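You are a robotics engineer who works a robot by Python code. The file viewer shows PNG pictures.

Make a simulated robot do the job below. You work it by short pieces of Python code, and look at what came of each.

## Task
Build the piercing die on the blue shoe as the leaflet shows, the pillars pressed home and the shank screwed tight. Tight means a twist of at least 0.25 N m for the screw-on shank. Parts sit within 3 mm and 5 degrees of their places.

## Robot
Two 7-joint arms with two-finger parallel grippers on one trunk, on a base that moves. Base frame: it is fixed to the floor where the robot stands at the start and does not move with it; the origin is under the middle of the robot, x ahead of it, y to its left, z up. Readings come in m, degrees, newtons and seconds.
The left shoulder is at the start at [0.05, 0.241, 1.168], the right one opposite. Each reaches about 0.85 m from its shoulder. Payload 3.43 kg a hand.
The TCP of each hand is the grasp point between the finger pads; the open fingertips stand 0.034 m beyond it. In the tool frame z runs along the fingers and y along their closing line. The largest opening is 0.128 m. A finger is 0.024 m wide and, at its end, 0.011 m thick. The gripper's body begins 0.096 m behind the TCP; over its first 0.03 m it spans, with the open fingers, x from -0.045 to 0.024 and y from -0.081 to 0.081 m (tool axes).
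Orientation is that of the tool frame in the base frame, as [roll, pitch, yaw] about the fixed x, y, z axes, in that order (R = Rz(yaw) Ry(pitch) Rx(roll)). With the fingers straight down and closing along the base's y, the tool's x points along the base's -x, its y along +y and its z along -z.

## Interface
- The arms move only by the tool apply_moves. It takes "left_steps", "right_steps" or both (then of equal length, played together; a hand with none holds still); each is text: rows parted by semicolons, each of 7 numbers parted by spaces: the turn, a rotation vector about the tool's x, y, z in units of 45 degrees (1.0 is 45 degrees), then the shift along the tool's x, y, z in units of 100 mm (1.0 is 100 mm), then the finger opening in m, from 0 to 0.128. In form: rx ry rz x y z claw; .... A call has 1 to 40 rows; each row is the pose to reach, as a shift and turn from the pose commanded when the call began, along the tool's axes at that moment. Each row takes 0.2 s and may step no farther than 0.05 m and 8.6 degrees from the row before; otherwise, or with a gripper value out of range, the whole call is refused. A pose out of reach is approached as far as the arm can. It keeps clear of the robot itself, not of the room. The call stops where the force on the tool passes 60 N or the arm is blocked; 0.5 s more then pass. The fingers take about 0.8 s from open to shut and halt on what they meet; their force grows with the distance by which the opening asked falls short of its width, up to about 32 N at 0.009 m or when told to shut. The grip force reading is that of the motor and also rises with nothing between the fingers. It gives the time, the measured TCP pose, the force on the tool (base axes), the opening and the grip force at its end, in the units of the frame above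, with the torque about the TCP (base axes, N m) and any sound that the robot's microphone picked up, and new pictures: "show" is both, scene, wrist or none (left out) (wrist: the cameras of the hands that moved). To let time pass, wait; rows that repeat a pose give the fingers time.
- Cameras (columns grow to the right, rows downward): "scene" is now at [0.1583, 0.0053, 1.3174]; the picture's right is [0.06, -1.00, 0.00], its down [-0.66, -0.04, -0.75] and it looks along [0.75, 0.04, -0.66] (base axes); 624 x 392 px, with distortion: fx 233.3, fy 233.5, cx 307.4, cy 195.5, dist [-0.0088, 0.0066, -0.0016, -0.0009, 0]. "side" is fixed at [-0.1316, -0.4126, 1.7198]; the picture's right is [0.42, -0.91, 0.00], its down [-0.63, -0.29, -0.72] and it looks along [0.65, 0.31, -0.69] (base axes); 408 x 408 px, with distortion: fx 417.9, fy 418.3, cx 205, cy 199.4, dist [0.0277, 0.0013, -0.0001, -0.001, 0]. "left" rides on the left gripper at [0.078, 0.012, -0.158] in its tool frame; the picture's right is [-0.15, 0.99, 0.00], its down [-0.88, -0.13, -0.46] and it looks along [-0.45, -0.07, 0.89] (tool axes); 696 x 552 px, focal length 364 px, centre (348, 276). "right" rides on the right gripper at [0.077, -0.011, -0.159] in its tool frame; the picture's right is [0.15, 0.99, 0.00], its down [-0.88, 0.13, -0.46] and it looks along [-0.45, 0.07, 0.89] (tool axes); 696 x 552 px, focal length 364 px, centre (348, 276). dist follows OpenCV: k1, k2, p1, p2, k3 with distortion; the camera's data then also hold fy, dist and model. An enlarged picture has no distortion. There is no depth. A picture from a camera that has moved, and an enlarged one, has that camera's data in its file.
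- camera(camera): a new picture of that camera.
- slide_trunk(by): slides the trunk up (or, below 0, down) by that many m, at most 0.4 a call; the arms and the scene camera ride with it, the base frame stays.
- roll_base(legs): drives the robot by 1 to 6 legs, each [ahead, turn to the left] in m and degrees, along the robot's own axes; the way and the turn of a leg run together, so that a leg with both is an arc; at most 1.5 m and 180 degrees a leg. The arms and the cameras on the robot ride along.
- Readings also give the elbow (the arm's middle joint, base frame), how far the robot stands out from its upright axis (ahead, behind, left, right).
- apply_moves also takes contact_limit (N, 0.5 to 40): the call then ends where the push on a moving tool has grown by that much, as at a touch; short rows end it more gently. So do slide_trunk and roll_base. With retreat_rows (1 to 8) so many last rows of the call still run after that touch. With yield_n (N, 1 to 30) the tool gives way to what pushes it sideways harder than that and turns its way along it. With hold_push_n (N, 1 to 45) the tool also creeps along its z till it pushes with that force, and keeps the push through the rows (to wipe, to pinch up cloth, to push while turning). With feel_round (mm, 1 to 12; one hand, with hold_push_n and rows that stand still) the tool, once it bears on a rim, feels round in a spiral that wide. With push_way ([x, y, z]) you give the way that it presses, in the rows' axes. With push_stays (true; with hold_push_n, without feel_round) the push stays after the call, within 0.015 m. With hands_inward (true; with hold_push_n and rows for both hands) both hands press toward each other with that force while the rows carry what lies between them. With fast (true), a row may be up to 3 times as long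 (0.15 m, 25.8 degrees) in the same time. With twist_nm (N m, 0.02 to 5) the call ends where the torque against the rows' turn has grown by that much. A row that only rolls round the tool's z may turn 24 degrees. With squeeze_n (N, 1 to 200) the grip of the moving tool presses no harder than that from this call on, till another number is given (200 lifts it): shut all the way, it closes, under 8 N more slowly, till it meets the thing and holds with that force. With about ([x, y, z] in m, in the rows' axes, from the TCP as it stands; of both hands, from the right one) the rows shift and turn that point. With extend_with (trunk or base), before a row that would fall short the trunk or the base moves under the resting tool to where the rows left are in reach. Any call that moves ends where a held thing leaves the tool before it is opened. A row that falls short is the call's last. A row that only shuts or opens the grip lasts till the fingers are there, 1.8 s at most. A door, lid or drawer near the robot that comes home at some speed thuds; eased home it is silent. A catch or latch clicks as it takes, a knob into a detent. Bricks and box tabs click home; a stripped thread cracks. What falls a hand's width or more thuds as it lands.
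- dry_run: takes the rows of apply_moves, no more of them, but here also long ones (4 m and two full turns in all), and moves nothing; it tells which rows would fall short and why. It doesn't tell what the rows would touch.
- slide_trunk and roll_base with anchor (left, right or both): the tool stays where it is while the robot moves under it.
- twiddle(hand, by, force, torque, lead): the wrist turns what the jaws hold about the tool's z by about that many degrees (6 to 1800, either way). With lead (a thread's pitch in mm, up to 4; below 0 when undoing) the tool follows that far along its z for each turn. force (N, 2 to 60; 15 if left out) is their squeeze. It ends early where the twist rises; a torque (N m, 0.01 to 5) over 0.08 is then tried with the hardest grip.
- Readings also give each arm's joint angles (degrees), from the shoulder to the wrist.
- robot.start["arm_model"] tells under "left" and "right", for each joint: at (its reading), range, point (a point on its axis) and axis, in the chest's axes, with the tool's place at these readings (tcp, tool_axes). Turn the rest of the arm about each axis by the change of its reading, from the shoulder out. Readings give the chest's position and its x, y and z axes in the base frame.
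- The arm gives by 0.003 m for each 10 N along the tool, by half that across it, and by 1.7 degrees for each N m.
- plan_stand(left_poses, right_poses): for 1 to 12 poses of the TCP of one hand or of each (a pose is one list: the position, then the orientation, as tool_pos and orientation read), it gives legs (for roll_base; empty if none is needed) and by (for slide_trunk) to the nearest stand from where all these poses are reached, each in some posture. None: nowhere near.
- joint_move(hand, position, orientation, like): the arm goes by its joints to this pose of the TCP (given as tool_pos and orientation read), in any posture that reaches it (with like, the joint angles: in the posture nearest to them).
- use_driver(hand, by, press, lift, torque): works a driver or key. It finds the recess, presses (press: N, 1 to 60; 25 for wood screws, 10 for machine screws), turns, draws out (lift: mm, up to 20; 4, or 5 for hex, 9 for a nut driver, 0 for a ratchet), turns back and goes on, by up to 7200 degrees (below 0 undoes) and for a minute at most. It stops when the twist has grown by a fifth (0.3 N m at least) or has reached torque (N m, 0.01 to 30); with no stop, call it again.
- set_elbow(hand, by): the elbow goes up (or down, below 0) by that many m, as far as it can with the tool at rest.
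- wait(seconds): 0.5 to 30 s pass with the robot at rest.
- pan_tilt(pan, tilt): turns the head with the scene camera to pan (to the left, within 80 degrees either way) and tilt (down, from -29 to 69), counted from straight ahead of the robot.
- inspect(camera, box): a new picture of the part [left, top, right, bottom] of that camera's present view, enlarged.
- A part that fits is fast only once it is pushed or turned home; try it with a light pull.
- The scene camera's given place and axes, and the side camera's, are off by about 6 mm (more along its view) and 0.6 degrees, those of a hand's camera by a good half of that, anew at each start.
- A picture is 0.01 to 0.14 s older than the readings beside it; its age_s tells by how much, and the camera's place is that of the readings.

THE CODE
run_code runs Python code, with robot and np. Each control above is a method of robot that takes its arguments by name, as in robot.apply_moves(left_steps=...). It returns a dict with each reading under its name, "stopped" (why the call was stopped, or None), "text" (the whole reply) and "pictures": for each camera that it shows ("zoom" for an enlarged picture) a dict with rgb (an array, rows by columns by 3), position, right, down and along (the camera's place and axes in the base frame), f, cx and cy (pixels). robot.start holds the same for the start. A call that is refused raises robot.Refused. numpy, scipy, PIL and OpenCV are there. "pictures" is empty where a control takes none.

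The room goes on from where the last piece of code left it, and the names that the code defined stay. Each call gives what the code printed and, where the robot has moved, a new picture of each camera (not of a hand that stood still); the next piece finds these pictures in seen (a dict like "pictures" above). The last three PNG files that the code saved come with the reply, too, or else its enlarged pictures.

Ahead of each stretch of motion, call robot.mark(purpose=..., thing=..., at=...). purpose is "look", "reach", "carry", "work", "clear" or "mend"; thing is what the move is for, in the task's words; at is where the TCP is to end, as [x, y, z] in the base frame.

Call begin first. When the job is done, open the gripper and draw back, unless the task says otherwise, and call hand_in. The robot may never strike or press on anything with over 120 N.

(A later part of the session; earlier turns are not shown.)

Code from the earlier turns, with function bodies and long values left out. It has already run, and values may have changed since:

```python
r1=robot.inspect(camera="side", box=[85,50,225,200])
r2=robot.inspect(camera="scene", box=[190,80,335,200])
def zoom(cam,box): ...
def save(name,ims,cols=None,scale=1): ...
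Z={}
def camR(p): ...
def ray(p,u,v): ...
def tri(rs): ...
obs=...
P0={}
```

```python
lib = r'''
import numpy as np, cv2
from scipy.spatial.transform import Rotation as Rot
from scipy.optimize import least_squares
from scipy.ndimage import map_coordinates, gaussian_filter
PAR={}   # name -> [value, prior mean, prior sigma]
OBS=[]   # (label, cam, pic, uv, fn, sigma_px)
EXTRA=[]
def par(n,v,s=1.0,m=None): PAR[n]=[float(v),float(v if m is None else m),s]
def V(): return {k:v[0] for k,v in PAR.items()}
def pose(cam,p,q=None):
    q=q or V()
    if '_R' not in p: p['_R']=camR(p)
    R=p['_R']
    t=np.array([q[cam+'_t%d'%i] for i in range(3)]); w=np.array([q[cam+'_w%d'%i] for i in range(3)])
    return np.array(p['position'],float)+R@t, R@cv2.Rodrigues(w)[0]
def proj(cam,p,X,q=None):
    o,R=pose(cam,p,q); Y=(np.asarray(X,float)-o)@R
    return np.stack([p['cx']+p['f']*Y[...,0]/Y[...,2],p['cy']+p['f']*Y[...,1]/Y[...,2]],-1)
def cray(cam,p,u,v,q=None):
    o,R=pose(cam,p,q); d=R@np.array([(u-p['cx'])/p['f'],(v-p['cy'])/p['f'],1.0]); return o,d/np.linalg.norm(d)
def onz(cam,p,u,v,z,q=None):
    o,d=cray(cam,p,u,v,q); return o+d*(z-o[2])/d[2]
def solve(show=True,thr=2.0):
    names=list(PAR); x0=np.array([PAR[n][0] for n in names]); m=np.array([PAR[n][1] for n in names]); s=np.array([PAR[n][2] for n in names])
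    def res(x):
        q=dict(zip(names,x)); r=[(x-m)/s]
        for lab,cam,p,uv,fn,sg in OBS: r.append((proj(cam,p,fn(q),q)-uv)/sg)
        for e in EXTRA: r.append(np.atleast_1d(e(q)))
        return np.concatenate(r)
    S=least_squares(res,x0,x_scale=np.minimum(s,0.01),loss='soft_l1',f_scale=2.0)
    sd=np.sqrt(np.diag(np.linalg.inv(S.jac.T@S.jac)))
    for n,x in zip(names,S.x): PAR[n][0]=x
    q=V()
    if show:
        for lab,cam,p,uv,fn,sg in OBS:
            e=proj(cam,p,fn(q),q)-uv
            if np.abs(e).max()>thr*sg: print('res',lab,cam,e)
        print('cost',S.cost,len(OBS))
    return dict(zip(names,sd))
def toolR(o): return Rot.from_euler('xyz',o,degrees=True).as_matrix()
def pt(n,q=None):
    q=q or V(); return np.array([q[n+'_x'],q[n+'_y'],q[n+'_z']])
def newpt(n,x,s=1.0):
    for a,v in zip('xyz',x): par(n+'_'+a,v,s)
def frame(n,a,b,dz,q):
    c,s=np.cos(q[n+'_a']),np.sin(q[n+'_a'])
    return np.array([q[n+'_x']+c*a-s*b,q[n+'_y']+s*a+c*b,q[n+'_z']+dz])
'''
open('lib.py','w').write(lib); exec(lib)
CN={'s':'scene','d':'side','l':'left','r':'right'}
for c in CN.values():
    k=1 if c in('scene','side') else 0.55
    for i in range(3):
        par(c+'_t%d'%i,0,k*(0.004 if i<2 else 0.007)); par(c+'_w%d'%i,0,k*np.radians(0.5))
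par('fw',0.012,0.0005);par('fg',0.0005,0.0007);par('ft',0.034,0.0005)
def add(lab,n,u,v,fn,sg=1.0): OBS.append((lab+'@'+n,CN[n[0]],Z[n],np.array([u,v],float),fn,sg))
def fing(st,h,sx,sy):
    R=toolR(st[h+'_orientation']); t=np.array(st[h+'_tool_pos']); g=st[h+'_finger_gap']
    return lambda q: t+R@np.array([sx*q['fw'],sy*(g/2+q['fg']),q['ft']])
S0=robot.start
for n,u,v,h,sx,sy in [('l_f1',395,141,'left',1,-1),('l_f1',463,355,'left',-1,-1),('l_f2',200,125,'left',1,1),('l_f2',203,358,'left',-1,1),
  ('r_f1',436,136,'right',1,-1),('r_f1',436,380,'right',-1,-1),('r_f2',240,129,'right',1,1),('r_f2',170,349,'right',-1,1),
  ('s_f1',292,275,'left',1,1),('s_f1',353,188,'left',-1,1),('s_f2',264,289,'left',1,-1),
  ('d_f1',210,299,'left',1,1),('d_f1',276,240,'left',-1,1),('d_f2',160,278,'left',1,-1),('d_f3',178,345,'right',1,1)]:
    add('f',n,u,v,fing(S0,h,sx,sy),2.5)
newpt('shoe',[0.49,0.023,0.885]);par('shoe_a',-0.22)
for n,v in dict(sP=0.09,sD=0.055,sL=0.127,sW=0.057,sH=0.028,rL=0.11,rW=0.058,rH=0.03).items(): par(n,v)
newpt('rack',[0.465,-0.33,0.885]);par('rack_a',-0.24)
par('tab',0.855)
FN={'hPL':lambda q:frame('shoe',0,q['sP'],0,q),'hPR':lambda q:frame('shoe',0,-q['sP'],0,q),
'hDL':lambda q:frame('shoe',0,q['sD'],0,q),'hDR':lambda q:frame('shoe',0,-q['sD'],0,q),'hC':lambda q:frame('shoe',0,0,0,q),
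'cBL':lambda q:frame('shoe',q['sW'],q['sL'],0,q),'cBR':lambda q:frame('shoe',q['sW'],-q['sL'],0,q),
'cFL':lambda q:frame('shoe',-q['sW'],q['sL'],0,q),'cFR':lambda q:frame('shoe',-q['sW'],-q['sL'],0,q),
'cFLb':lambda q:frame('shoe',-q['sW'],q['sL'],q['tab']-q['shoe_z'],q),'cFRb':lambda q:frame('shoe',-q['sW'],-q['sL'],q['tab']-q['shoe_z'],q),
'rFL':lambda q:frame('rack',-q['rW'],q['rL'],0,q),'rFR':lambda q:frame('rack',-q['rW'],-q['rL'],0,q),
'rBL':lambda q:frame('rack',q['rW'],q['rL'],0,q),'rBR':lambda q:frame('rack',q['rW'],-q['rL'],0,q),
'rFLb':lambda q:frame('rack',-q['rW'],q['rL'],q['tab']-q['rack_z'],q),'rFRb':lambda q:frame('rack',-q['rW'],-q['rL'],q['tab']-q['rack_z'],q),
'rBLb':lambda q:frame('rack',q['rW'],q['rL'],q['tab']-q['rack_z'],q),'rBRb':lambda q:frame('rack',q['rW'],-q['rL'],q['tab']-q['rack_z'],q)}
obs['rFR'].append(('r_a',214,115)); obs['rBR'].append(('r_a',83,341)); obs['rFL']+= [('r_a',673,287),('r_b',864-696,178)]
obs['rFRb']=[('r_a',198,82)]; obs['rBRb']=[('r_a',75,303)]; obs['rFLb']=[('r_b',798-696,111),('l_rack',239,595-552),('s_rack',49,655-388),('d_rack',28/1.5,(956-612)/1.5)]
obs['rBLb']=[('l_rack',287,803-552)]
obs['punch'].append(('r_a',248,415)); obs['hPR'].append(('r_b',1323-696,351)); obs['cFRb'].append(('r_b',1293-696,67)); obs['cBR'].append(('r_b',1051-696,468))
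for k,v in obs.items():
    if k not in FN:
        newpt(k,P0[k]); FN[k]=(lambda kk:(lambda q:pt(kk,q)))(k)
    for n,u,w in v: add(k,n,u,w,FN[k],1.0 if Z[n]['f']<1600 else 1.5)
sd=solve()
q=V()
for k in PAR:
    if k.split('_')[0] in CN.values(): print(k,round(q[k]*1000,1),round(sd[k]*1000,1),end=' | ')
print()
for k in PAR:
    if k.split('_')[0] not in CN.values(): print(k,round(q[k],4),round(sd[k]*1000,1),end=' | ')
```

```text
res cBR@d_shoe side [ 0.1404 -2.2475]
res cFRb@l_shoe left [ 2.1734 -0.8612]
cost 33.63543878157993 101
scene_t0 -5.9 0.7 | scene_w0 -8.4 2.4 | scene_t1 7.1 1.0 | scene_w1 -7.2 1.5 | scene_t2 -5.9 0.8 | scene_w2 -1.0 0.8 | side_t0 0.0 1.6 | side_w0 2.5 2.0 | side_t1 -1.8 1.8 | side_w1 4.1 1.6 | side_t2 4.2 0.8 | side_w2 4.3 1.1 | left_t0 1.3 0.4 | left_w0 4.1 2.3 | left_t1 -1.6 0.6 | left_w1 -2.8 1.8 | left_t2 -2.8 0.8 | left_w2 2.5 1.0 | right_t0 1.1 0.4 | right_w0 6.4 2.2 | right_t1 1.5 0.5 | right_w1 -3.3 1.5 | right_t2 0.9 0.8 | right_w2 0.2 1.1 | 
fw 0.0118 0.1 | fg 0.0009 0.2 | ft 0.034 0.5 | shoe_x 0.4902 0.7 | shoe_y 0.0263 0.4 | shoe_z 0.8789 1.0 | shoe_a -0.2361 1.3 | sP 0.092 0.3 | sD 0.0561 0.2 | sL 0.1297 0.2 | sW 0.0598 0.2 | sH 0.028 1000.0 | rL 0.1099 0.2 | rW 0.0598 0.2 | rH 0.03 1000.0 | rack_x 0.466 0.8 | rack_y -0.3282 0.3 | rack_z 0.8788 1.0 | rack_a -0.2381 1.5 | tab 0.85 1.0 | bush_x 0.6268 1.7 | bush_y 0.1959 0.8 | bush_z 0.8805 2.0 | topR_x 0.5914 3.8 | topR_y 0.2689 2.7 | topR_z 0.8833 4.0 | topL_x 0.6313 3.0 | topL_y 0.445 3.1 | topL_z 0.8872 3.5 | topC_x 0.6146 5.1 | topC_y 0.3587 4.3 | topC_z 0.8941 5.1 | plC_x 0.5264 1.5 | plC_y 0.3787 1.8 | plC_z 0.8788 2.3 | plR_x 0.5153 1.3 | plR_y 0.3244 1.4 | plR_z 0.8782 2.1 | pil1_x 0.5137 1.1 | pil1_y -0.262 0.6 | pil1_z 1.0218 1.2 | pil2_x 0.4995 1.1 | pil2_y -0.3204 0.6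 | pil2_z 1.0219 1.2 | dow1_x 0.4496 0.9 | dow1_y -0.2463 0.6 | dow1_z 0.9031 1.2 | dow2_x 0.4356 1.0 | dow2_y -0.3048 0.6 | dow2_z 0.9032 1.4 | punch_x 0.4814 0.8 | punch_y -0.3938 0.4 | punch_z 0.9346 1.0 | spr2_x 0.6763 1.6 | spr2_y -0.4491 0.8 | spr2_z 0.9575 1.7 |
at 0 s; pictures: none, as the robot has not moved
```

```python
lib2=r'''
def circ(cam,p,c,r,win=5,arc=None,n=90,it=3,fixr=False,draw=None):
    im=gaussian_filter(p['rgb'].astype(float),(0.8,0.8,0)); c=np.array(c,float)
    a=np.radians(np.linspace(*(arc or (0,356)),n))
    for k in range(it):
        X=c+r*np.stack([np.cos(a),np.sin(a),0*a],1); U=proj(cam,p,X)
        T=proj(cam,p,c+r*np.stack([np.cos(a+.01),np.sin(a+.01),0*a],1))-U; T/=np.linalg.norm(T,axis=1)[:,None]; N=np.stack([T[:,1],-T[:,0]],1)
        w=win if k==0 else max(2,win/2); s=np.arange(-w,w+.01,0.25)
        Q=U[:,None]+s[None,:,None]*N[:,None]
        g=0
        for ch in range(3):
            f=lambda d:map_coordinates(im[...,ch],[Q[...,1]+d*N[:,None,1],Q[...,0]+d*N[:,None,0]],order=1,mode='nearest')
            g=g+(f(.5)-f(-.5))**2
        j=g.argmax(1); E=Q[np.arange(n),j]; gm=np.sqrt(g.max(1)); ok=(j>0)&(j<len(s)-1)&(gm>1.0)
        W=np.array([onz(cam,p,u,v,c[2]) for u,v in E[ok]])
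        S=least_squares(lambda x:np.linalg.norm(W[:,:2]-x[:2],axis=1)-(r if fixr else x[2]),[c[0],c[1],r],loss='cauchy',f_scale=0.0002,x_scale=0.001)
        c[:2]=S.x[:2]; r=r if fixr else S.x[2]
    if draw is not None: dcirc(draw,cam,p,c,r)
    return c,round(float(r),5),round(float(np.median(np.abs(S.fun)))*1000,2),int(ok.sum())
def dcirc(im,cam,p,c,r,col=(255,0,0),n=40):
    a=np.linspace(0,2*np.pi,n,endpoint=False)
    for u,v in proj(cam,p,np.array(c)+r*np.stack([np.cos(a),np.sin(a),0*a],1)):
        if 0<=round(u)<im.shape[1] and 0<=round(v)<im.shape[0]: im[int(round(v)),int(round(u))]=col
def zat(cam,X,k=6):
    p=robot.camera(camera=cam)['pictures'][cam]; H,W=p['rgb'].shape[:2]
    u,v=proj(cam,p,X); w,h=W/k,H/k
    l=int(round(min(max(u-w/2,0),W-w))); t=int(round(min(max(v-h/2,0),H-h)))
    return zoom(cam,[l,t,min(W,l+int(round(w))),min(H,t+int(round(h)))])
'''
open('lib2.py','w').write(lib2); exec(lib2)
q=V()
for n in ('s_shoe','d_shoe','l_shoe'):
    for k,r in (('hPL',.01),('hDL',.005),('hC',.016),('hDR',.005),('hPR',.01)):
        c=FN[k](q); o=circ(CN[n[0]],Z[n],c,r,4); print(n,k,(o[0]-c)*1000,o[1:])
for n in ('s_left','d_left','l_bush','d_f2'):
    for r in (.0155,.0105): print(n,'bush',circ(CN[n[0]],Z[n],pt('bush'),r,4))
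Z['s_pl']=zat('scene',pt('plC'),6); Z['s_top']=zat('scene',pt('topC'),6); Z['s_spr1']=zat('scene',[0.62,-0.16,0.9],6); Z['s_sh']=zat('scene',[0.6,-0.42,0.89],6)
save('a.png',[Z[k] for k in ('s_pl','s_top','s_spr1','s_sh')],2)
Z['d_pl']=zat('side',pt('plC'),7); Z['d_top']=zat('side',pt('topC'),6); Z['d_spr1']=zat('side',[0.62,-0.16,0.9],7)
save('b.png',[Z[k] for k in ('d_pl','d_top','d_spr1')],3)
Z['l_pl']=zat('left',pt('plC'),5); Z['l_top']=zat('left',pt('topC'),3.4)
save('c.png',[Z[k] for k in ('l_pl','l_top')],2)
```

```text
s_shoe hPL [0.6447 0.3729 0.    ] (0.0102, 0.14, 90)
s_shoe hDL [0.5546 0.3    0.    ] (0.00521, 0.07, 90)
s_shoe hC [0.3888 0.2536 0.    ] (0.01618, 0.14, 90)
s_shoe hDR [0.2987 0.1979 0.    ] (0.00525, 0.07, 90)
s_shoe hPR [0.1615 0.1732 0.    ] (0.01022, 0.13, 90)
d_shoe hPL [0.6459 0.5972 0.    ] (0.01009, 0.19, 90)
d_shoe hDL [0.5599 0.6141 0.    ] (0.00513, 0.18, 90)
d_shoe hC [0.4302 0.6149 0.    ] (0.01612, 0.03, 90)
d_shoe hDR [0.3374 0.6374 0.    ] (0.00518, 0.1, 90)
d_shoe hPR [0.3617 0.6381 0.    ] (0.01017, 0.13, 90)
l_shoe hPL [ 0.1325 -0.2659  0.    ] (0.01011, 0.06, 90)
l_shoe hDL [ 0.1308 -0.3361  0.    ] (0.00503, 0.06, 90)
l_shoe hC [ 0.0313 -0.2758  0.    ] (0.01608, 0.09, 90)
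l_shoe hDR [ 0.028  -0.3943  0.    ] (0.00499, 0.11, 90)
l_shoe hPR [-0.0577 -0.3626  0.    ] (0.01008, 0.08, 90)
s_left bush (array([0.6269, 0.1966, 0.8805]), 0.01579, 0.15, 90)
s_left bush (array([0.6269, 0.1966, 0.8805]), 0.01017, 0.15, 90)
d_left bush (array([0.627 , 0.1966, 0.8805]), 0.01576, 0.04, 90)
d_left bush (array([0.6269, 0.1966, 0.8805]), 0.01012, 0.1, 90)
l_bush bush (array([0.627 , 0.196 , 0.8805]), 0.01558, 0.05, 72)
l_bush bush (array([0.6266, 0.196 , 0.8805]), 0.01014, 0.07, 85)
d_f2 bush (array([0.6267, 0.1962, 0.8805]), 0.01587, 0.1, 87)
d_f2 bush (array([0.6267, 0.1962, 0.8805]), 0.01012, 0.09, 90)
at 0 s; pictures: a.png, b.png, c.png
```

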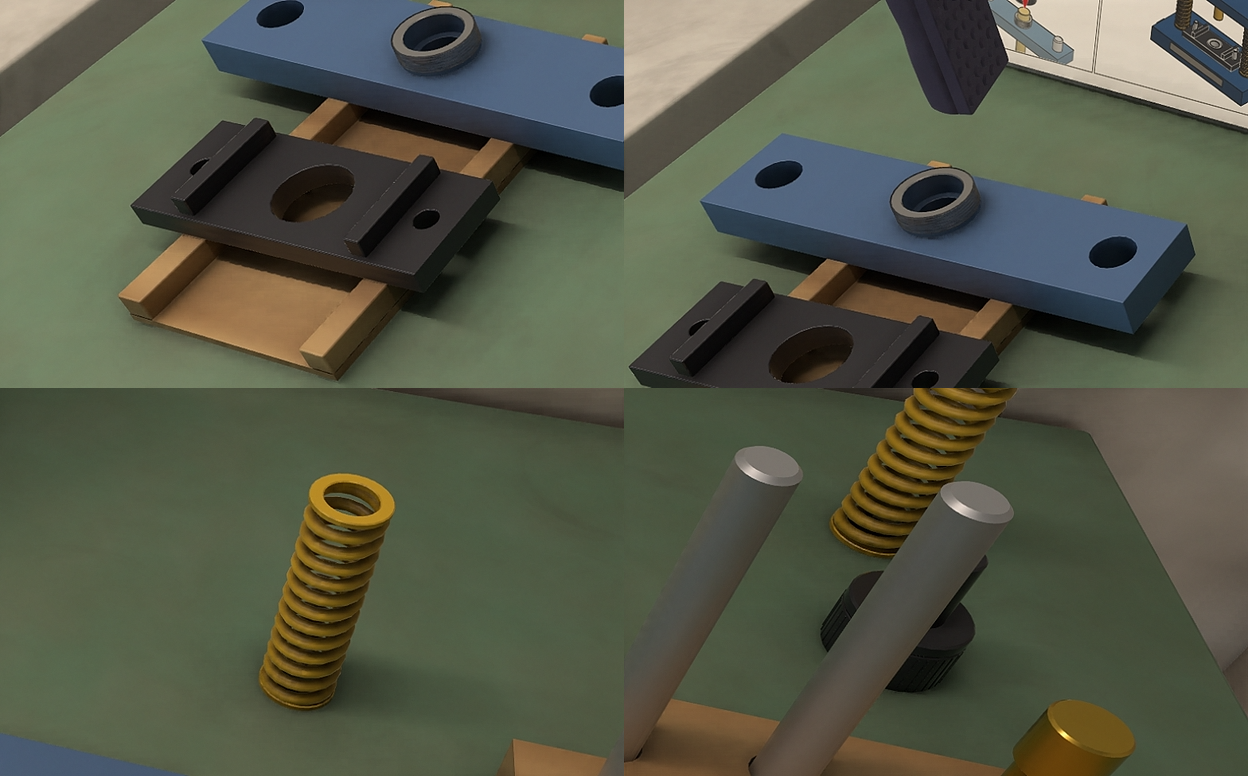

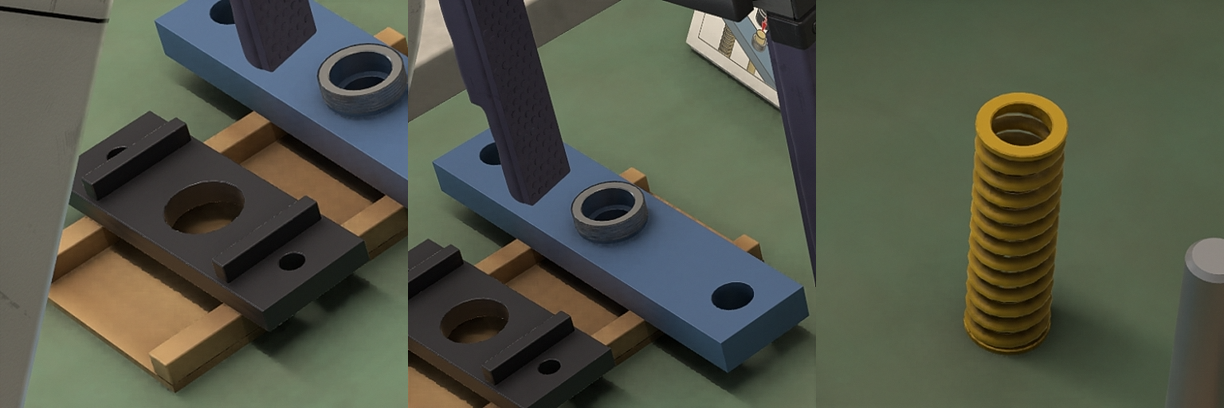

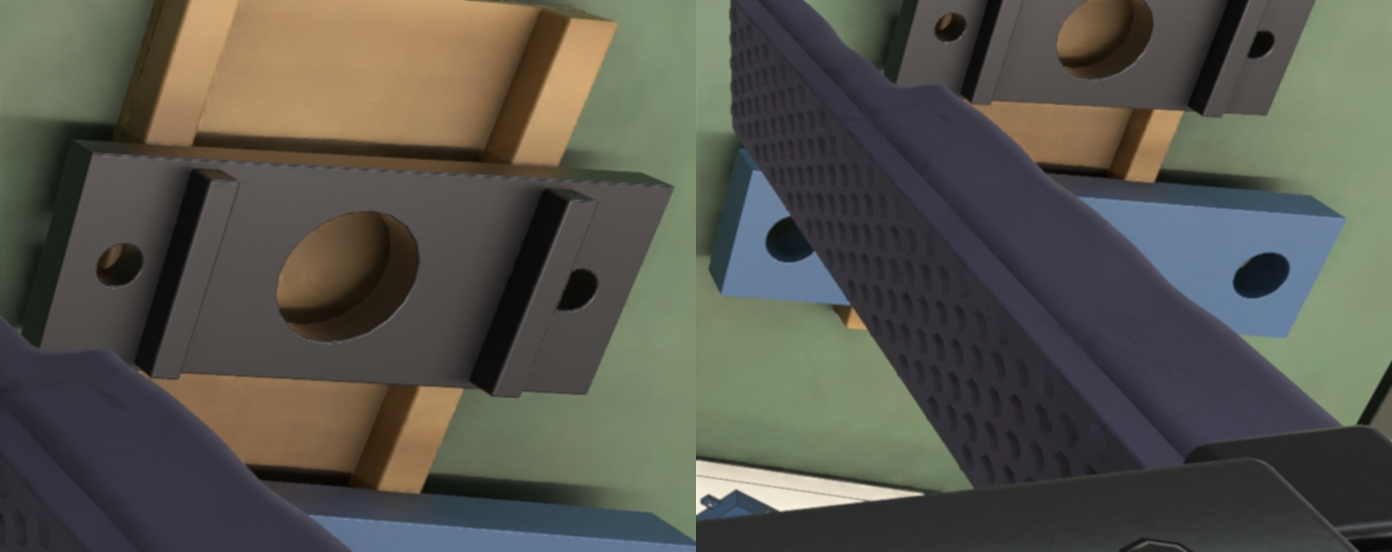

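```python
lib2=lib2.replace("[Q[...,1]+d*N[:,None,1],Q[...,0]+d*N[:,None,0]]","[Q[...,1]-.5+d*N[:,None,1],Q[...,0]-.5+d*N[:,None,0]]"); exec(lib2)
def drop(pref):
    OBS[:]=[o for o in OBS if not o[0].startswith(pref+'@')]
    for a in 'xyz': PAR.pop(pref+'_'+a,None)
for k in ('topR','topL','topC','plC','plR'): drop(k)
newpt('pl',[0.5264,0.3787,0.878]);par('pl_a',-0.21);par('pL',0.068);par('pW',0.03);par('pH',0.012)
newpt('tp',[0.613,0.358,0.884]);par('tp_a',-0.23);par('tL',0.113);par('tW',0.028);par('tH',0.018);par('tC',0.01)
F=lambda n,sa,sb,W,L,H=None:(lambda q:frame(n,sa*q[W],sb*q[L],-q[H] if H else 0,q))
FN.update({'plC':lambda q:frame('pl',0,0,0,q),'plR':lambda q:frame('pl',0,-q['sD'],0,q),'plL':lambda q:frame('pl',0,q['sD'],0,q),
 'topC':lambda q:frame('tp',0,0,q['tC'],q),'topR':lambda q:frame('tp',0,-q['sP'],0,q),'topL':lambda q:frame('tp',0,q['sP'],0,q)})
for k in ('topR','topL','topC','plC','plR'):
    for n,u,w in obs[k]: add(k,n,u,w,FN[k])
for n,u,v,sa,sb,H in [('s_pl',131,205,-1,1,0),('s_pl',412,274,-1,-1,0),('s_pl',492,180,1,-1,0),('s_pl',222,121,1,1,0),('s_pl',422,293,-1,-1,1),('s_pl',144,224,-1,1,1),('s_pl',500,198,1,-1,1),
   ('d_pl',262,313,-1,-1,0),('d_pl',364,239,1,-1,0),('d_pl',151,111,1,1,0),('d_pl',267,333,-1,-1,1),
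   ('l_pl',93,153,-1,-1,0),('l_pl',673,187,-1,1,0),('l_pl',586,394,1,1,0),('l_pl',76,140,-1,-1,1),('l_pl',643,173,-1,1,1)]:
    add('plc',n,u,v,F('pl',sa,sb,'pW','pL','pH' if H else None),1.3)
for n,u,v,sa,sb,H in [('s_top',700-624,201,-1,1,0),('s_top',1123-624,303,-1,-1,0),('s_top',1186-624,224,1,-1,0),('s_top',782-624,133,1,1,0),('s_top',1133-624,334,-1,-1,1),('s_top',718-624,231,-1,1,1),('s_top',1195-624,254,1,-1,1),
   ('d_top',432-408,161,-1,1,0),('d_top',722-408,343,-1,-1,0),('d_top',803-408,286,1,-1,0),('d_top',728-408,373,-1,-1,1),
   ('l_top',1346-696,218,-1,1,0),('l_top',1286-696,337,1,1,0),('l_top',721-696,293,1,-1,0),('l_top',1313-696,196,-1,1,1),('l_top',709-696,270,1,-1,1)]:
    add('tpc',n,u,v,F('tp',sa,sb,'tW','tL','tH' if H else None),1.3)
newpt('spr1',[0.62,-0.16,0.957]); FN['spr1']=lambda q:pt('spr1',q)
add('spr1','s_spr1',352,499-388,FN['spr1']);add('spr1','d_spr1',1022-816,124,FN['spr1'])
EXTRA.append(lambda q:np.array([q['spr1_z']-q['spr2_z'],q['pil1_z']-q['pil2_z'],q['dow1_z']-q['dow2_z']])/0.0002)
sd=solve();q=V()
def rep(keys=None):
    q=V()
    for k in PAR:
        if keys and not any(k.startswith(j) for j in keys): continue
        print(k,round(q[k]*1000,1),'(%.1f)'%(sd.get(k,0)*1000),end=' | ')
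    print()
rep()
for n,k,r in [('s_pl','plC',.0165),('l_pl','plC',.0165),('l_pl','plR',.0055),('l_top','topL',.0105),('s_top','topR',.0105),('d_top','topC',.0135),('d_top','topC',.018),('d_spr1','spr1',.011),('d_spr1','spr1',.016),('d_back','spr2',.011),('d_back','spr2',.016),('s_sh','pil1',.008),('s_sh','pil2',.008),('r_a','punch',.012),('d_rack','dow1',.004)]:
    o=circ(CN[n[0]],Z[n],FN[k](q),r,4); print(n,k,o)
# shank
for z in (0.89,0.895,0.9,0.905,0.91): print(z,onz('side',Z['d_back'],(881-612)/1.5,(980-612)/1.5,z))
print('shank bottom front',onz('side',Z['d_back'],(838-612)/1.5,(1181-612)/1.5,0.85), onz('scene',Z['s_sh'],905-624,691-388,0.85))
print('leaflet',tri([cray('side',r1['pictures']['zoom'],354,145),cray('scene',r2['pictures']['zoom'],523,29)]),onz('side',r1['pictures']['zoom'],32,252,0.85),onz('scene',r2['pictures']['zoom'],455,385,0.85))
```

```text
res cBR@d_shoe side [ 0.1865 -2.2278]
res cFRb@l_shoe left [ 2.1275 -0.8192]
cost 46.59524131298514 135
scene_t0 -6.2 (0.6) | scene_w0 -8.6 (2.1) | scene_t1 7.1 (0.9) | scene_w1 -6.7 (1.3) | scene_t2 -5.8 (0.7) | scene_w2 -1.3 (0.7) | side_t0 0.6 (1.5) | side_w0 2.6 (1.9) | side_t1 -1.6 (1.7) | side_w1 3.5 (1.5) | side_t2 4.4 (0.8) | side_w2 4.5 (1.0) | left_t0 1.3 (0.3) | left_w0 3.9 (2.0) | left_t1 -1.7 (0.5) | left_w1 -3.1 (1.4) | left_t2 -3.0 (0.7) | left_w2 2.9 (0.8) | right_t0 1.1 (0.3) | right_w0 6.5 (2.1) | right_t1 1.5 (0.5) | right_w1 -3.1 (1.3) | right_t2 0.8 (0.8) | right_w2 0.2 (1.1) | fw 11.8 (0.1) | fg 1.0 (0.2) | ft 34.0 (0.5) | shoe_x 490.1 (0.6) | shoe_y 26.3 (0.3) | shoe_z 879.0 (0.8) | shoe_a -236.4 (1.2) | sP 92.0 (0.2) | sD 56.1 (0.2) | sL 129.7 (0.2) | sW 59.8 (0.2) | sH 28.0 (1000.0) | rL 109.9 (0.1) | rW 59.8 (0.2) | rH 30.0 (1000.0) | rack_x 465.9 (0.7) | rack_y -328.2 (0.3) | rack_z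 879.1 (0.9) | rack_a -238.0 (1.5) | tab 850.2 (0.9) | bush_x 626.8 (1.4) | bush_y 195.9 (0.6) | bush_z 880.6 (1.7) | pil1_x 513.6 (1.0) | pil1_y -262.0 (0.5) | pil1_z 1022.0 (1.0) | pil2_x 499.4 (0.9) | pil2_y -320.4 (0.6) | pil2_z 1022.0 (1.0) | dow1_x 449.3 (0.8) | dow1_y -246.3 (0.5) | dow1_z 903.4 (1.0) | dow2_x 435.5 (0.9) | dow2_y -304.8 (0.6) | dow2_z 903.4 (1.0) | punch_x 481.3 (0.8) | punch_y -393.8 (0.4) | punch_z 934.8 (0.9) | spr2_x 675.6 (1.3) | spr2_y -448.8 (0.8) | spr2_z 958.2 (1.2) | pl_x 527.8 (0.8) | pl_y 380.0 (0.9) | pl_z 876.8 (1.1) | pl_a -209.0 (1.9) | pL 69.7 (0.2) | pW 26.8 (0.2) | pH 11.1 (0.3) | tp_x 611.8 (1.1) | tp_y 357.4 (1.0) | tp_z 884.6 (1.3) | tp_a -238.0 (1.7) | tL 114.0 (0.4) | tW 26.8 (0.2) | tH 19.1 (0.4) | tC 11.5 (0.7) | spr1_x 605.8 (1.0) | spr1_y -162.0 (0.4) | spr1_z 958.2 (1.2) | 
s_pl plC (array([0.5278, 0.3801, 0.8768]), 0.01648, 0.13, 89)
l_pl plC (array([0.5279, 0.3801, 0.8768]), 0.01664, 0.11, 88)
l_pl plR (array([0.5163, 0.3251, 0.8768]), 0.0055, 0.07, 90)
l_top topL (array([0.6339, 0.4471, 0.8846]), 0.01023, 0.09, 90)
s_top topR (array([0.5903, 0.268 , 0.8846]), 0.01043, 0.13, 90)
d_top topC (array([0.6121, 0.3576, 0.8962]), 0.0133, 0.14, 90)
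d_top topC (array([0.6124, 0.3579, 0.8962]), 0.01741, 0.16, 89)
d_spr1 spr1 (array([ 0.6057, -0.1619,  0.9582]), 0.01125, 0.05, 90)
d_spr1 spr1 (array([ 0.6057, -0.1618,  0.9582]), 0.01688, 0.1, 90)
d_back spr2 (array([ 0.676 , -0.449 ,  0.9582]), 0.01122, 0.12, 90)
d_back spr2 (array([ 0.676 , -0.449 ,  0.9582]), 0.01691, 0.11, 89)
s_sh pil1 (array([ 0.5143, -0.2635,  1.022 ]), 0.008, 0.06, 87)
s_sh pil2 (array([ 0.5001, -0.322 ,  1.022 ]), 0.00799, 0.07, 85)
r_a punch (array([ 0.482 , -0.3934,  0.9348]), 0.01262, 0.16, 67)
d_rack dow1 (array([ 0.4495, -0.247 ,  0.9034]), 0.00392, 0.19, 88)
0.89 [ 0.6159 -0.4178  0.89  ]
0.895 [ 0.6114 -0.4177  0.895 ]
0.9 [ 0.6069 -0.4177  0.9   ]
0.905 [ 0.6025 -0.4176  0.905 ]
0.91 [ 0.598  -0.4176  0.91  ]
shank bottom front [ 0.5727 -0.4232  0.85  ] [ 0.5724 -0.4166  0.85  ]
leaflet (array([0.799 , 0.0005, 1.1124]), [np.float64(0.0), np.float64(0.0)]) [0.7909 0.4468 0.85  ] [0.6504 0.0477 0.85  ]
at 0 s; pictures: none, as the robot has not moved
```

```python
P=S0['pictures']
print('table front edge',onz('right',P['right'],448,68,.85),onz('right',P['right'],695,186,.85),onz('left',P['left'],0,27,.85),onz('left',P['left'],695,96,.85))
print('right edge',onz('right',P['right'],312,367,.85))
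print('wall foot',onz('right',P['right'],357,0,0),onz('right',P['right'],278,245,0))
print('wheels',onz('right',P['right'],560,105,0.15),onz('right',P['right'],680,122,0.15),onz('right',P['right'],490,62,0.08), 'leg',onz('right',P['right'],395,110,0.8),onz('right',P['right'],330,265,0.0))
print('leaflet foot',onz('left',Z['l_bush'],0,970-552,.85),onz('left',Z['l_bush'],695,1045-552,.85))
yaw=180-13.55
L=[[0.627,0.196,0.905,180,0,yaw],[0.49,0.026,0.91,180,0,yaw],[0.528,0.38,0.901,180,0,yaw+90],[0.49,0.026,0.915,180,0,yaw+90],[0.612,0.357,0.90,180,0,yaw+90],[0.49,0.026,1.08,180,0,yaw+90]]
Rr=[[0.449,-0.246,0.92,180,0,yaw],[0.4355,-0.305,0.92,180,0,yaw],[0.503,0.081,0.93,180,0,yaw],[0.514,-0.262,1.0,180,0,yaw],[0.512,0.116,1.0,180,0,yaw],[0.676,-0.449,0.95,180,0,yaw],[0.512,0.116,1.14,180,0,yaw],[0.596,-0.418,0.91,180,0,yaw],[0.49,0.026,1.12,180,0,yaw]]
print(robot.plan_stand(left_poses=L,right_poses=Rr))
import inspect as ins
print([m for m in dir(robot) if not m.startswith('_')])
```

```text
table front edge [ 0.1684 -0.463   0.85  ] [ 0.2411 -0.1572  0.85  ] [ 0.2297 -0.2077  0.85  ] [0.4039 0.5152 0.85  ]
right edge [ 0.5644 -0.5584  0.85  ]
wall foot [-0.0284 -0.5686  0.    ] [ 0.7447 -0.7461  0.    ]
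wheels [0.1515 0.0241 0.15  ] [0.1446 0.375  0.15  ] [ 0.0723 -0.1771  0.08  ] leg [ 0.2141 -0.5012  0.8   ] [ 0.7983 -0.5443  0.    ]
leaflet foot [0.6789 0.1196 0.85  ] [0.7292 0.2937 0.85  ]
{'stopped': None, 'text': 'legs: [[0.075, 0.0], [0.0, 15.0]]\nby: 0.0', 'legs': [[0.075, 0.0], [0.0, 15.0]], 'by': 0.0, 'pictures': {}}
['Refused', 'start']
at 0 s; pictures: scene, side
```

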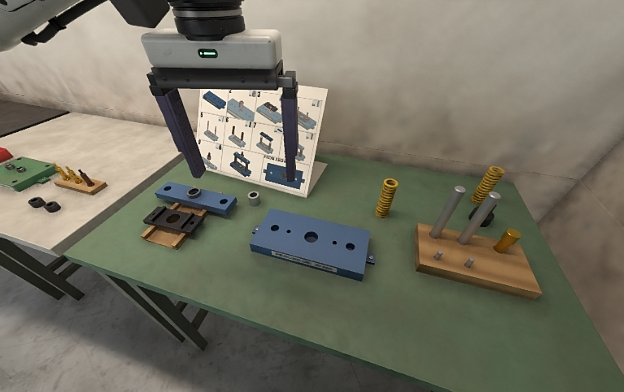

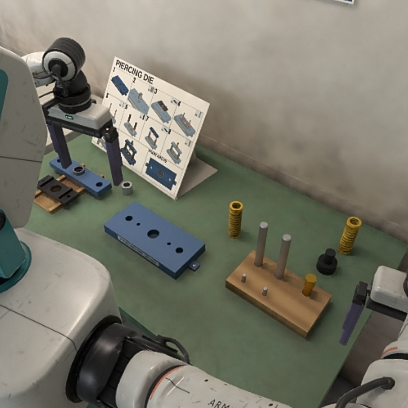

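```python
lib3=r'''
AM=robot.start['arm_model']
def fk(h,j):
    m=AM[h]; R=np.eye(3); t=np.zeros(3); el=None
    for i in range(7):
        a=np.array(m['axis'][i]); p=np.array(m['point'][i])
        if i==3: el=R@p+t
        Ri=cv2.Rodrigues(a/np.linalg.norm(a)*np.radians(j[i]-m['at'][i]))[0]
        t=R@(p-Ri@p)+t; R=R@Ri
    return R@np.array(m['tcp'])+t, R@np.array(m['tool_axes']).T, el
def ik(h,pos,R,j0,chest):
    rg=np.array(AM[h]['range']); j0=np.clip(j0,rg[:,0]+1.1,rg[:,1]-1.1)
    def f(j):
        t,Q,_=fk(h,j); return np.concatenate([(t+chest-pos)*1000,Rot.from_matrix(Q@R.T).as_rotvec()*300,(j-j0)*0.02])
    S=least_squares(f,j0,bounds=(rg[:,0]+1,rg[:,1]-1)); return S.x,np.abs(S.fun[:6]).max()
def down(yaw): return toolR([180,0,180+yaw])
'''
open('lib3.py','w').write(lib3); exec(lib3)
for ch in ([0.08,0,1.169],[0.09,0,1.21]):
  for h,PP in (('left',L),('right',Rr)):
    j=np.array(AM[h]['at'])
    for p in PP:
        j,e=ik(h,np.array(p[:3]),toolR(p[3:]),j,np.array(ch)); print(h,p[:3],j.round(),round(e,1),(fk(h,j)[2]+ch).round(2))
  print()
```

```text
left [0.627, 0.196, 0.905] [  87.   33.  -90.   78.  -92.   88. -149.] 0.0 [0.4  0.39 1.15]
left [0.49, 0.026, 0.91] [  87.   18.  -91.  101.  -93.   89. -111.] 0.0 [0.43 0.32 1.15]
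left [0.528, 0.38, 0.901] [ 86.  68. -90. 100. -92.  86. -72.] 0.0 [0.26 0.52 1.16]
left [0.49, 0.026, 0.915] [ 87.  19. -90. 101. -93.  90. -21.] 0.0 [0.43 0.32 1.15]
left [0.612, 0.357, 0.9] [ 86.  52. -90.  79. -92.  87. -77.] 0.0 [0.34 0.47 1.15]
left [0.49, 0.026, 1.08] [108.  17. -84.  94. -72.  99. -24.] 0.0 [0.42 0.31 1.26]
right [0.449, -0.246, 0.92] [-38. 146.  21. 125. 116. -45.  67.] 0.0 [ 0.3  -0.41  1.36]
right [0.4355, -0.305, 0.92] [-31. 137.  11. 126. 113. -47.  58.] 0.0 [ 0.26 -0.45  1.36]
right [0.503, 0.081, 0.93] [-65. 146.  67. 119. 103. -56.  93.] 131.3 [ 0.38 -0.4   1.27]
right [0.514, -0.262, 1.0] [-57. 128.  61. 108. 108. -82.  63.] 0.0 [ 0.31 -0.48  1.27]
right [0.512, 0.116, 1.0] [-65. 146.  76. 117. 107. -61.  93.] 146.7 [ 0.37 -0.4   1.28]
right [0.676, -0.449, 0.95] [-65. 146.  27.  49. 140. -71.   8.] 7.9 [ 0.38 -0.41  1.26]
right [0.512, 0.116, 1.14] [-62. 146.  90. 110. 116. -75.  91.] 142.9 [ 0.37 -0.4   1.29]
right [0.596, -0.418, 0.91] [-65. 127.  45.  78. 111. -70.  30.] 0.0 [ 0.32 -0.48  1.24]
right [0.49, 0.026, 1.12] [-62. 146.  90. 110. 116. -83.  91.] 85.4 [ 0.37 -0.4   1.29]

left [0.627, 0.196, 0.905] [  83.   34.  -92.   80.  -94.   83. -147.] 0.0 [0.41 0.4  1.18]
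left [0.49, 0.026, 0.91] [  82.   19.  -93.  102.  -98.   86. -110.] 0.0 [0.44 0.32 1.17]
left [0.528, 0.38, 0.901] [ 81.  69. -92. 101. -95.  81. -71.] 0.0 [0.27 0.52 1.19]
left [0.49, 0.026, 0.915] [ 82.  19. -91. 102. -99.  88. -20.] 0.0 [0.44 0.32 1.17]
left [0.612, 0.357, 0.9] [ 81.  53. -89.  80. -94.  82. -76.] 0.0 [0.34 0.48 1.18]
left [0.49, 0.026, 1.08] [102.  18. -85. 100. -77.  97. -21.] 0.0 [0.43 0.32 1.28]
right [0.449, -0.246, 0.92] [-45. 146.  20. 126. 106. -40.  75.] 0.0 [ 0.34 -0.41  1.38]
right [0.4355, -0.305, 0.92] [-38. 137.  10. 127. 103. -41.  65.] 0.0 [ 0.3  -0.45  1.38]
right [0.503, 0.081, 0.93] [-65. 146.  62. 122. 100. -51.  95.] 137.5 [ 0.39 -0.4   1.31]
right [0.514, -0.262, 1.0] [-58. 128.  54. 112. 105. -75.  65.] 0.0 [ 0.32 -0.48  1.31]
right [0.512, 0.116, 1.0] [-65. 146.  71. 119. 105. -57.  94.] 150.4 [ 0.39 -0.4   1.32]
right [0.676, -0.449, 0.95] [-65. 146.  20.  55. 143. -63.   8.] 9.8 [ 0.38 -0.41  1.3 ]
right [0.512, 0.116, 1.14] [-65. 146.  88. 113. 113. -72.  93.] 141.1 [ 0.38 -0.4   1.32]
right [0.596, -0.418, 0.91] [-65. 129.  37.  80. 114. -61.  29.] 0.0 [ 0.33 -0.47  1.28]
right [0.49, 0.026, 1.12] [-65. 146.  88. 113. 113. -80.  93.] 82.8 [ 0.38 -0.4   1.32]
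at 0 s; pictures: none, as the robot has not moved
```

```python
robot.mark(purpose="look",thing="blue shoe and table edge",at=S0['left_tool_pos'])
r=robot.pan_tilt(pan=-15,tilt=60)
print(r['text'])
p=r['pictures']['scene']
for u in (200,312,420): print(onz('scene',p,u,391,0.85))
```

```text
time: 1.2
left_tool_pos: [0.4234, 0.1236, 1.1384]
left_orientation: [-179.9, 0.1, -180.0]
left_ft_force: [0.4, -0.7, 0.8]
left_moment: [-0.01, 0.01, -0.02]
left_finger_gap: 0.128
left_grip_force: 0.0
left_joint angles: [108.2, 29.9, -75.6, 94.9, -71.0, 111.2, -109.4]
left_elbow: [0.3146, 0.378, 1.2613]
right_tool_pos: [0.28, -0.5457, 1.1048]
right_orientation: [-180.0, 0.1, 179.8]
right_ft_force: [1.0, -0.6, -0.3]
right_moment: [0.0, 0.0, -0.01]
right_finger_gap: 0.128
right_grip_force: 0.0
right_joint angles: [23.0, 132.2, -28.7, 101.1, 127.7, -83.9, -9.9]
right_elbow: [-0.0128, -0.4774, 1.3588]
trunk travel left (down, up): [-0.34, 0.061]
robot x, y, heading: [0.0009, 0.001, -0.1]
stands out: [0.468, 0.28, 0.446, 0.626]
chest position: [0.0001, 0.0, 1.1689]
chest axes: [[1.0, 0.0, 0.0], [0.0, 1.0, 0.0], [0.0, 0.0, 1.0]]
head pan, tilt: [-15.0, 60.0]
[0.0924 0.1672 0.85  ]
[0.0503 0.0066 0.85  ]
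[ 0.0098 -0.1477  0.85  ]
at 1 s; pictures: scene, side
```

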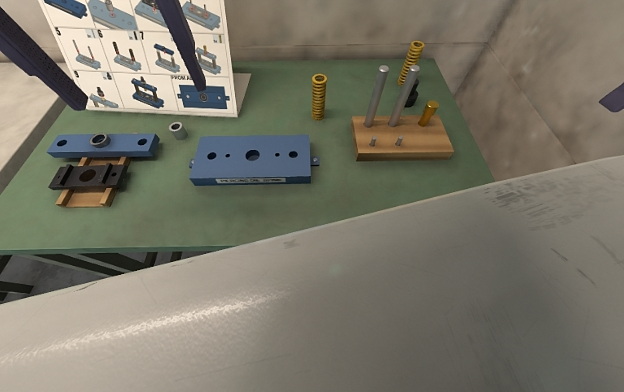

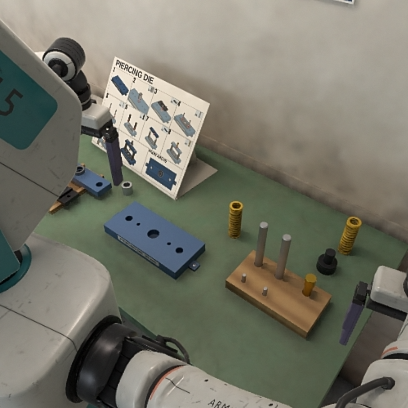

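```python
lib4=r'''
ST={}
def upd(r):
    for k,v in r.items():
        if k not in('pictures','text'): ST[k]=v
    return r
def cur(h): return np.array(ST[h+'_tool_pos'],float),toolR(ST[h+'_orientation'])
def rows(h,poses):
    p0,R0=cur(h); out=[]
    for p,R,g in poses:
        w=Rot.from_matrix(R0.T@R).as_rotvec()/(np.pi/4); t=R0.T@(np.array(p)-p0)/0.1
        out.append(' '.join('%.5f'%x for x in [*w,*t,g]))
    return '; '.join(out)
'''
exec(lib4); upd(robot.start); upd(r)
def look_at(z,y):
    z=np.array(z,float);z/=np.linalg.norm(z); y=np.array(y,float); y-=z*(y@z); y/=np.linalg.norm(y); return np.array([np.cross(y,z),y,z]).T
for zz in (0.84,1.0):
  for d in ([-0.7,-0.5,-0.5],[-0.5,-0.85,0]):
    R=look_at(d,[-0.3,1,0])
    ps=[([x,0.0,zz],R,0.0) for x in np.arange(0.30,0.0,-0.02)]
    print(zz,d,robot.dry_run(left_steps=rows('left',ps))['text'])
```

```text
0.84 [-0.7, -0.5, -0.5] left hand would fall short: row 8, 9, 10, 11, 12, 13, 14, 15 (row 8: the arm would meet the robot's body; short by 0.015 m and 0.0 degrees; no clear posture reaches the last pose from here; it does with the base -0.2 m ahead and 0.0 to the left; with extend_with the robot looks for a place from which the rows are in reach)
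0.84 [-0.5, -0.85, 0] left hand would fall short: row 7, 8, 9, 10, 11, 12, 13, 14, 15 (row 7: the arm would meet the robot's body; short by 0.01 m and 0.0 degrees; no clear posture reaches the last pose from here; it does with the base -0.2 m ahead and 0.0 to the left; with extend_with the robot looks for a place from which the rows are in reach)
1.0 [-0.7, -0.5, -0.5] left hand would fall short: row 6, 7, 8, 9, 10, 11, 12, 13, 14, 15 (row 6: the arm would meet the robot's body; short by 0.006 m and 0.0 degrees; no clear posture reaches the last pose from here; it does with the base -0.2 m ahead and 0.0 to the left; with extend_with the robot looks for a place from which the rows are in reach)
1.0 [-0.5, -0.85, 0] left hand would fall short: row 6, 7, 8, 9, 10, 11, 12, 13, 14, 15 (row 6: the arm would meet the robot's body; short by 0.021 m and 0.0 degrees; no clear posture reaches the last pose from here; it does with the base 0.3 m ahead and 0.0 to the left; with extend_with the robot looks for a place from which the rows are in reach)
at 1 s; pictures: scene, side
```

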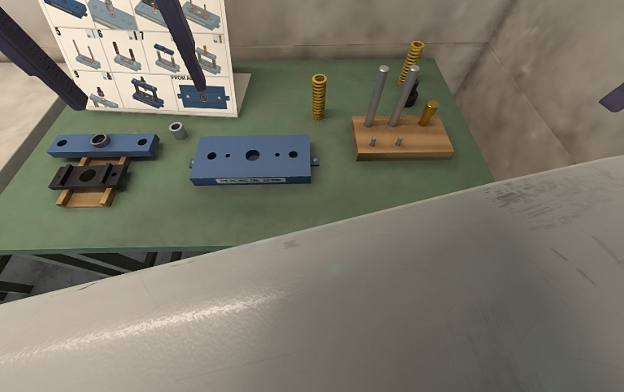

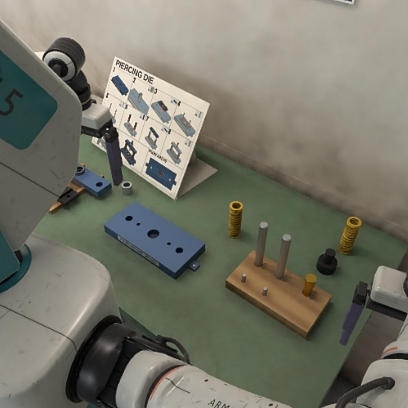

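```python
import re
R=look_at([-0.7,-0.5,-0.5],[-0.3,1,0])
for zz in (0.80,0.86,0.92,1.0):
  out=[]
  for y in (0,0.04,0.08,0.11,0.14,0.17,0.2):
    xs=np.arange(0.30,-0.05,-0.02)
    t=robot.dry_run(left_steps=rows('left',[([x,y,zz],R,0.0) for x in xs]))['text']
    m=re.search(r'\(row (\d+): ([^;]*); short by ([\d.]+)',t)
    out.append((y,round(float(xs[int(m[1])-1]+float(m[3])),3),m[2][-6:]) if m else (y,None))
  print(zz,out)
```

```text
0.8 [(0, 0.175, 's body'), (0.04, 0.175, 's body'), (0.08, 0.175, 's body'), (0.11, 0.175, 's body'), (0.14, 0.169, 's body'), (0.17, 0.106, 's body'), (0.2, 0.106, 's body')]
0.86 [(0, 0.175, 's body'), (0.04, 0.175, 's body'), (0.08, 0.175, 's body'), (0.11, 0.175, 's body'), (0.14, 0.169, 's body'), (0.17, 0.106, 's body'), (0.2, 0.106, 's body')]
0.92 [(0, 0.184, 's body'), (0.04, 0.185, 's body'), (0.08, 0.184, 's body'), (0.11, 0.17, 's body'), (0.14, 0.138, 's body'), (0.17, 0.138, 's body'), (0.2, 0.138, 's body')]
1.0 [(0, 0.206, 's body'), (0.04, 0.206, 's body'), (0.08, 0.206, 's body'), (0.11, 0.136, 's body'), (0.14, 0.136, 's body'), (0.17, 0.138, 's body'), (0.2, 0.138, 's body')]
at 1 s; pictures: scene, side
```

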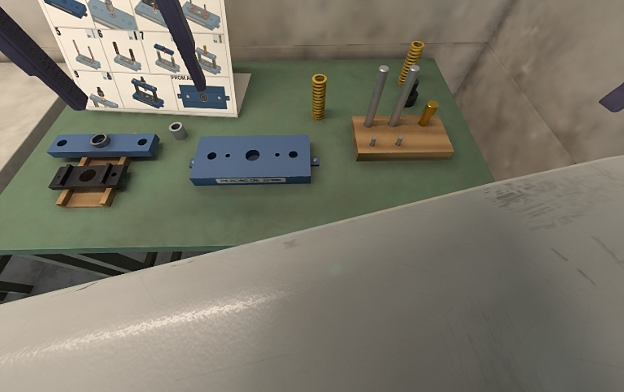

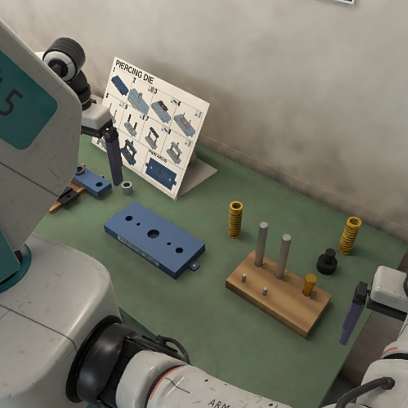

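```python
Z['s2_shoe']=zat('scene',pt('shoe'),4); Z['s2_rack']=zat('scene',pt('rack')+[0,0,0.07],3.3)
robot.mark(purpose="reach",thing="die bush",at=[0.463,0.217,1.138])
r=upd(robot.roll_base(legs=[[0.075,12]]))
print(r['text'])
```

```text
time: 2.7
left_tool_pos: [0.461, 0.2192, 1.1385]
left_orientation: [-180.0, 0.0, -167.6]
left_ft_force: [-0.3, 0.6, -1.3]
left_moment: [-0.03, 0.01, -0.02]
left_finger_gap: 0.128
left_grip_force: 0.1
left_joint angles: [108.1, 30.0, -75.6, 95.0, -71.1, 111.2, -109.4]
left_elbow: [0.2994, 0.4434, 1.2594]
right_tool_pos: [0.4634, -0.4658, 1.1058]
right_orientation: [-179.9, 0.0, -167.9]
right_ft_force: [-0.7, -0.3, 0.2]
right_moment: [-0.04, 0.01, -0.01]
right_finger_gap: 0.128
right_grip_force: 0.1
right_joint angles: [23.0, 132.1, -28.7, 101.1, 127.7, -84.0, -9.8]
right_elbow: [0.161, -0.4623, 1.3609]
trunk travel left (down, up): [-0.34, 0.061]
robot x, y, heading: [0.072, 0.0084, 12.3]
stands out: [0.468, 0.28, 0.446, 0.626]
chest position: [0.0751, 0.0089, 1.1681]
chest axes: [[0.9774, 0.2115, -0.0004], [-0.2115, 0.9774, -0.0002], [0.0004, 0.0002, 1.0]]
head pan, tilt: [-15.0, 60.0]
at 3 s; pictures: scene, right, left, side, 096_zoom.png, 098_zoom.png
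```

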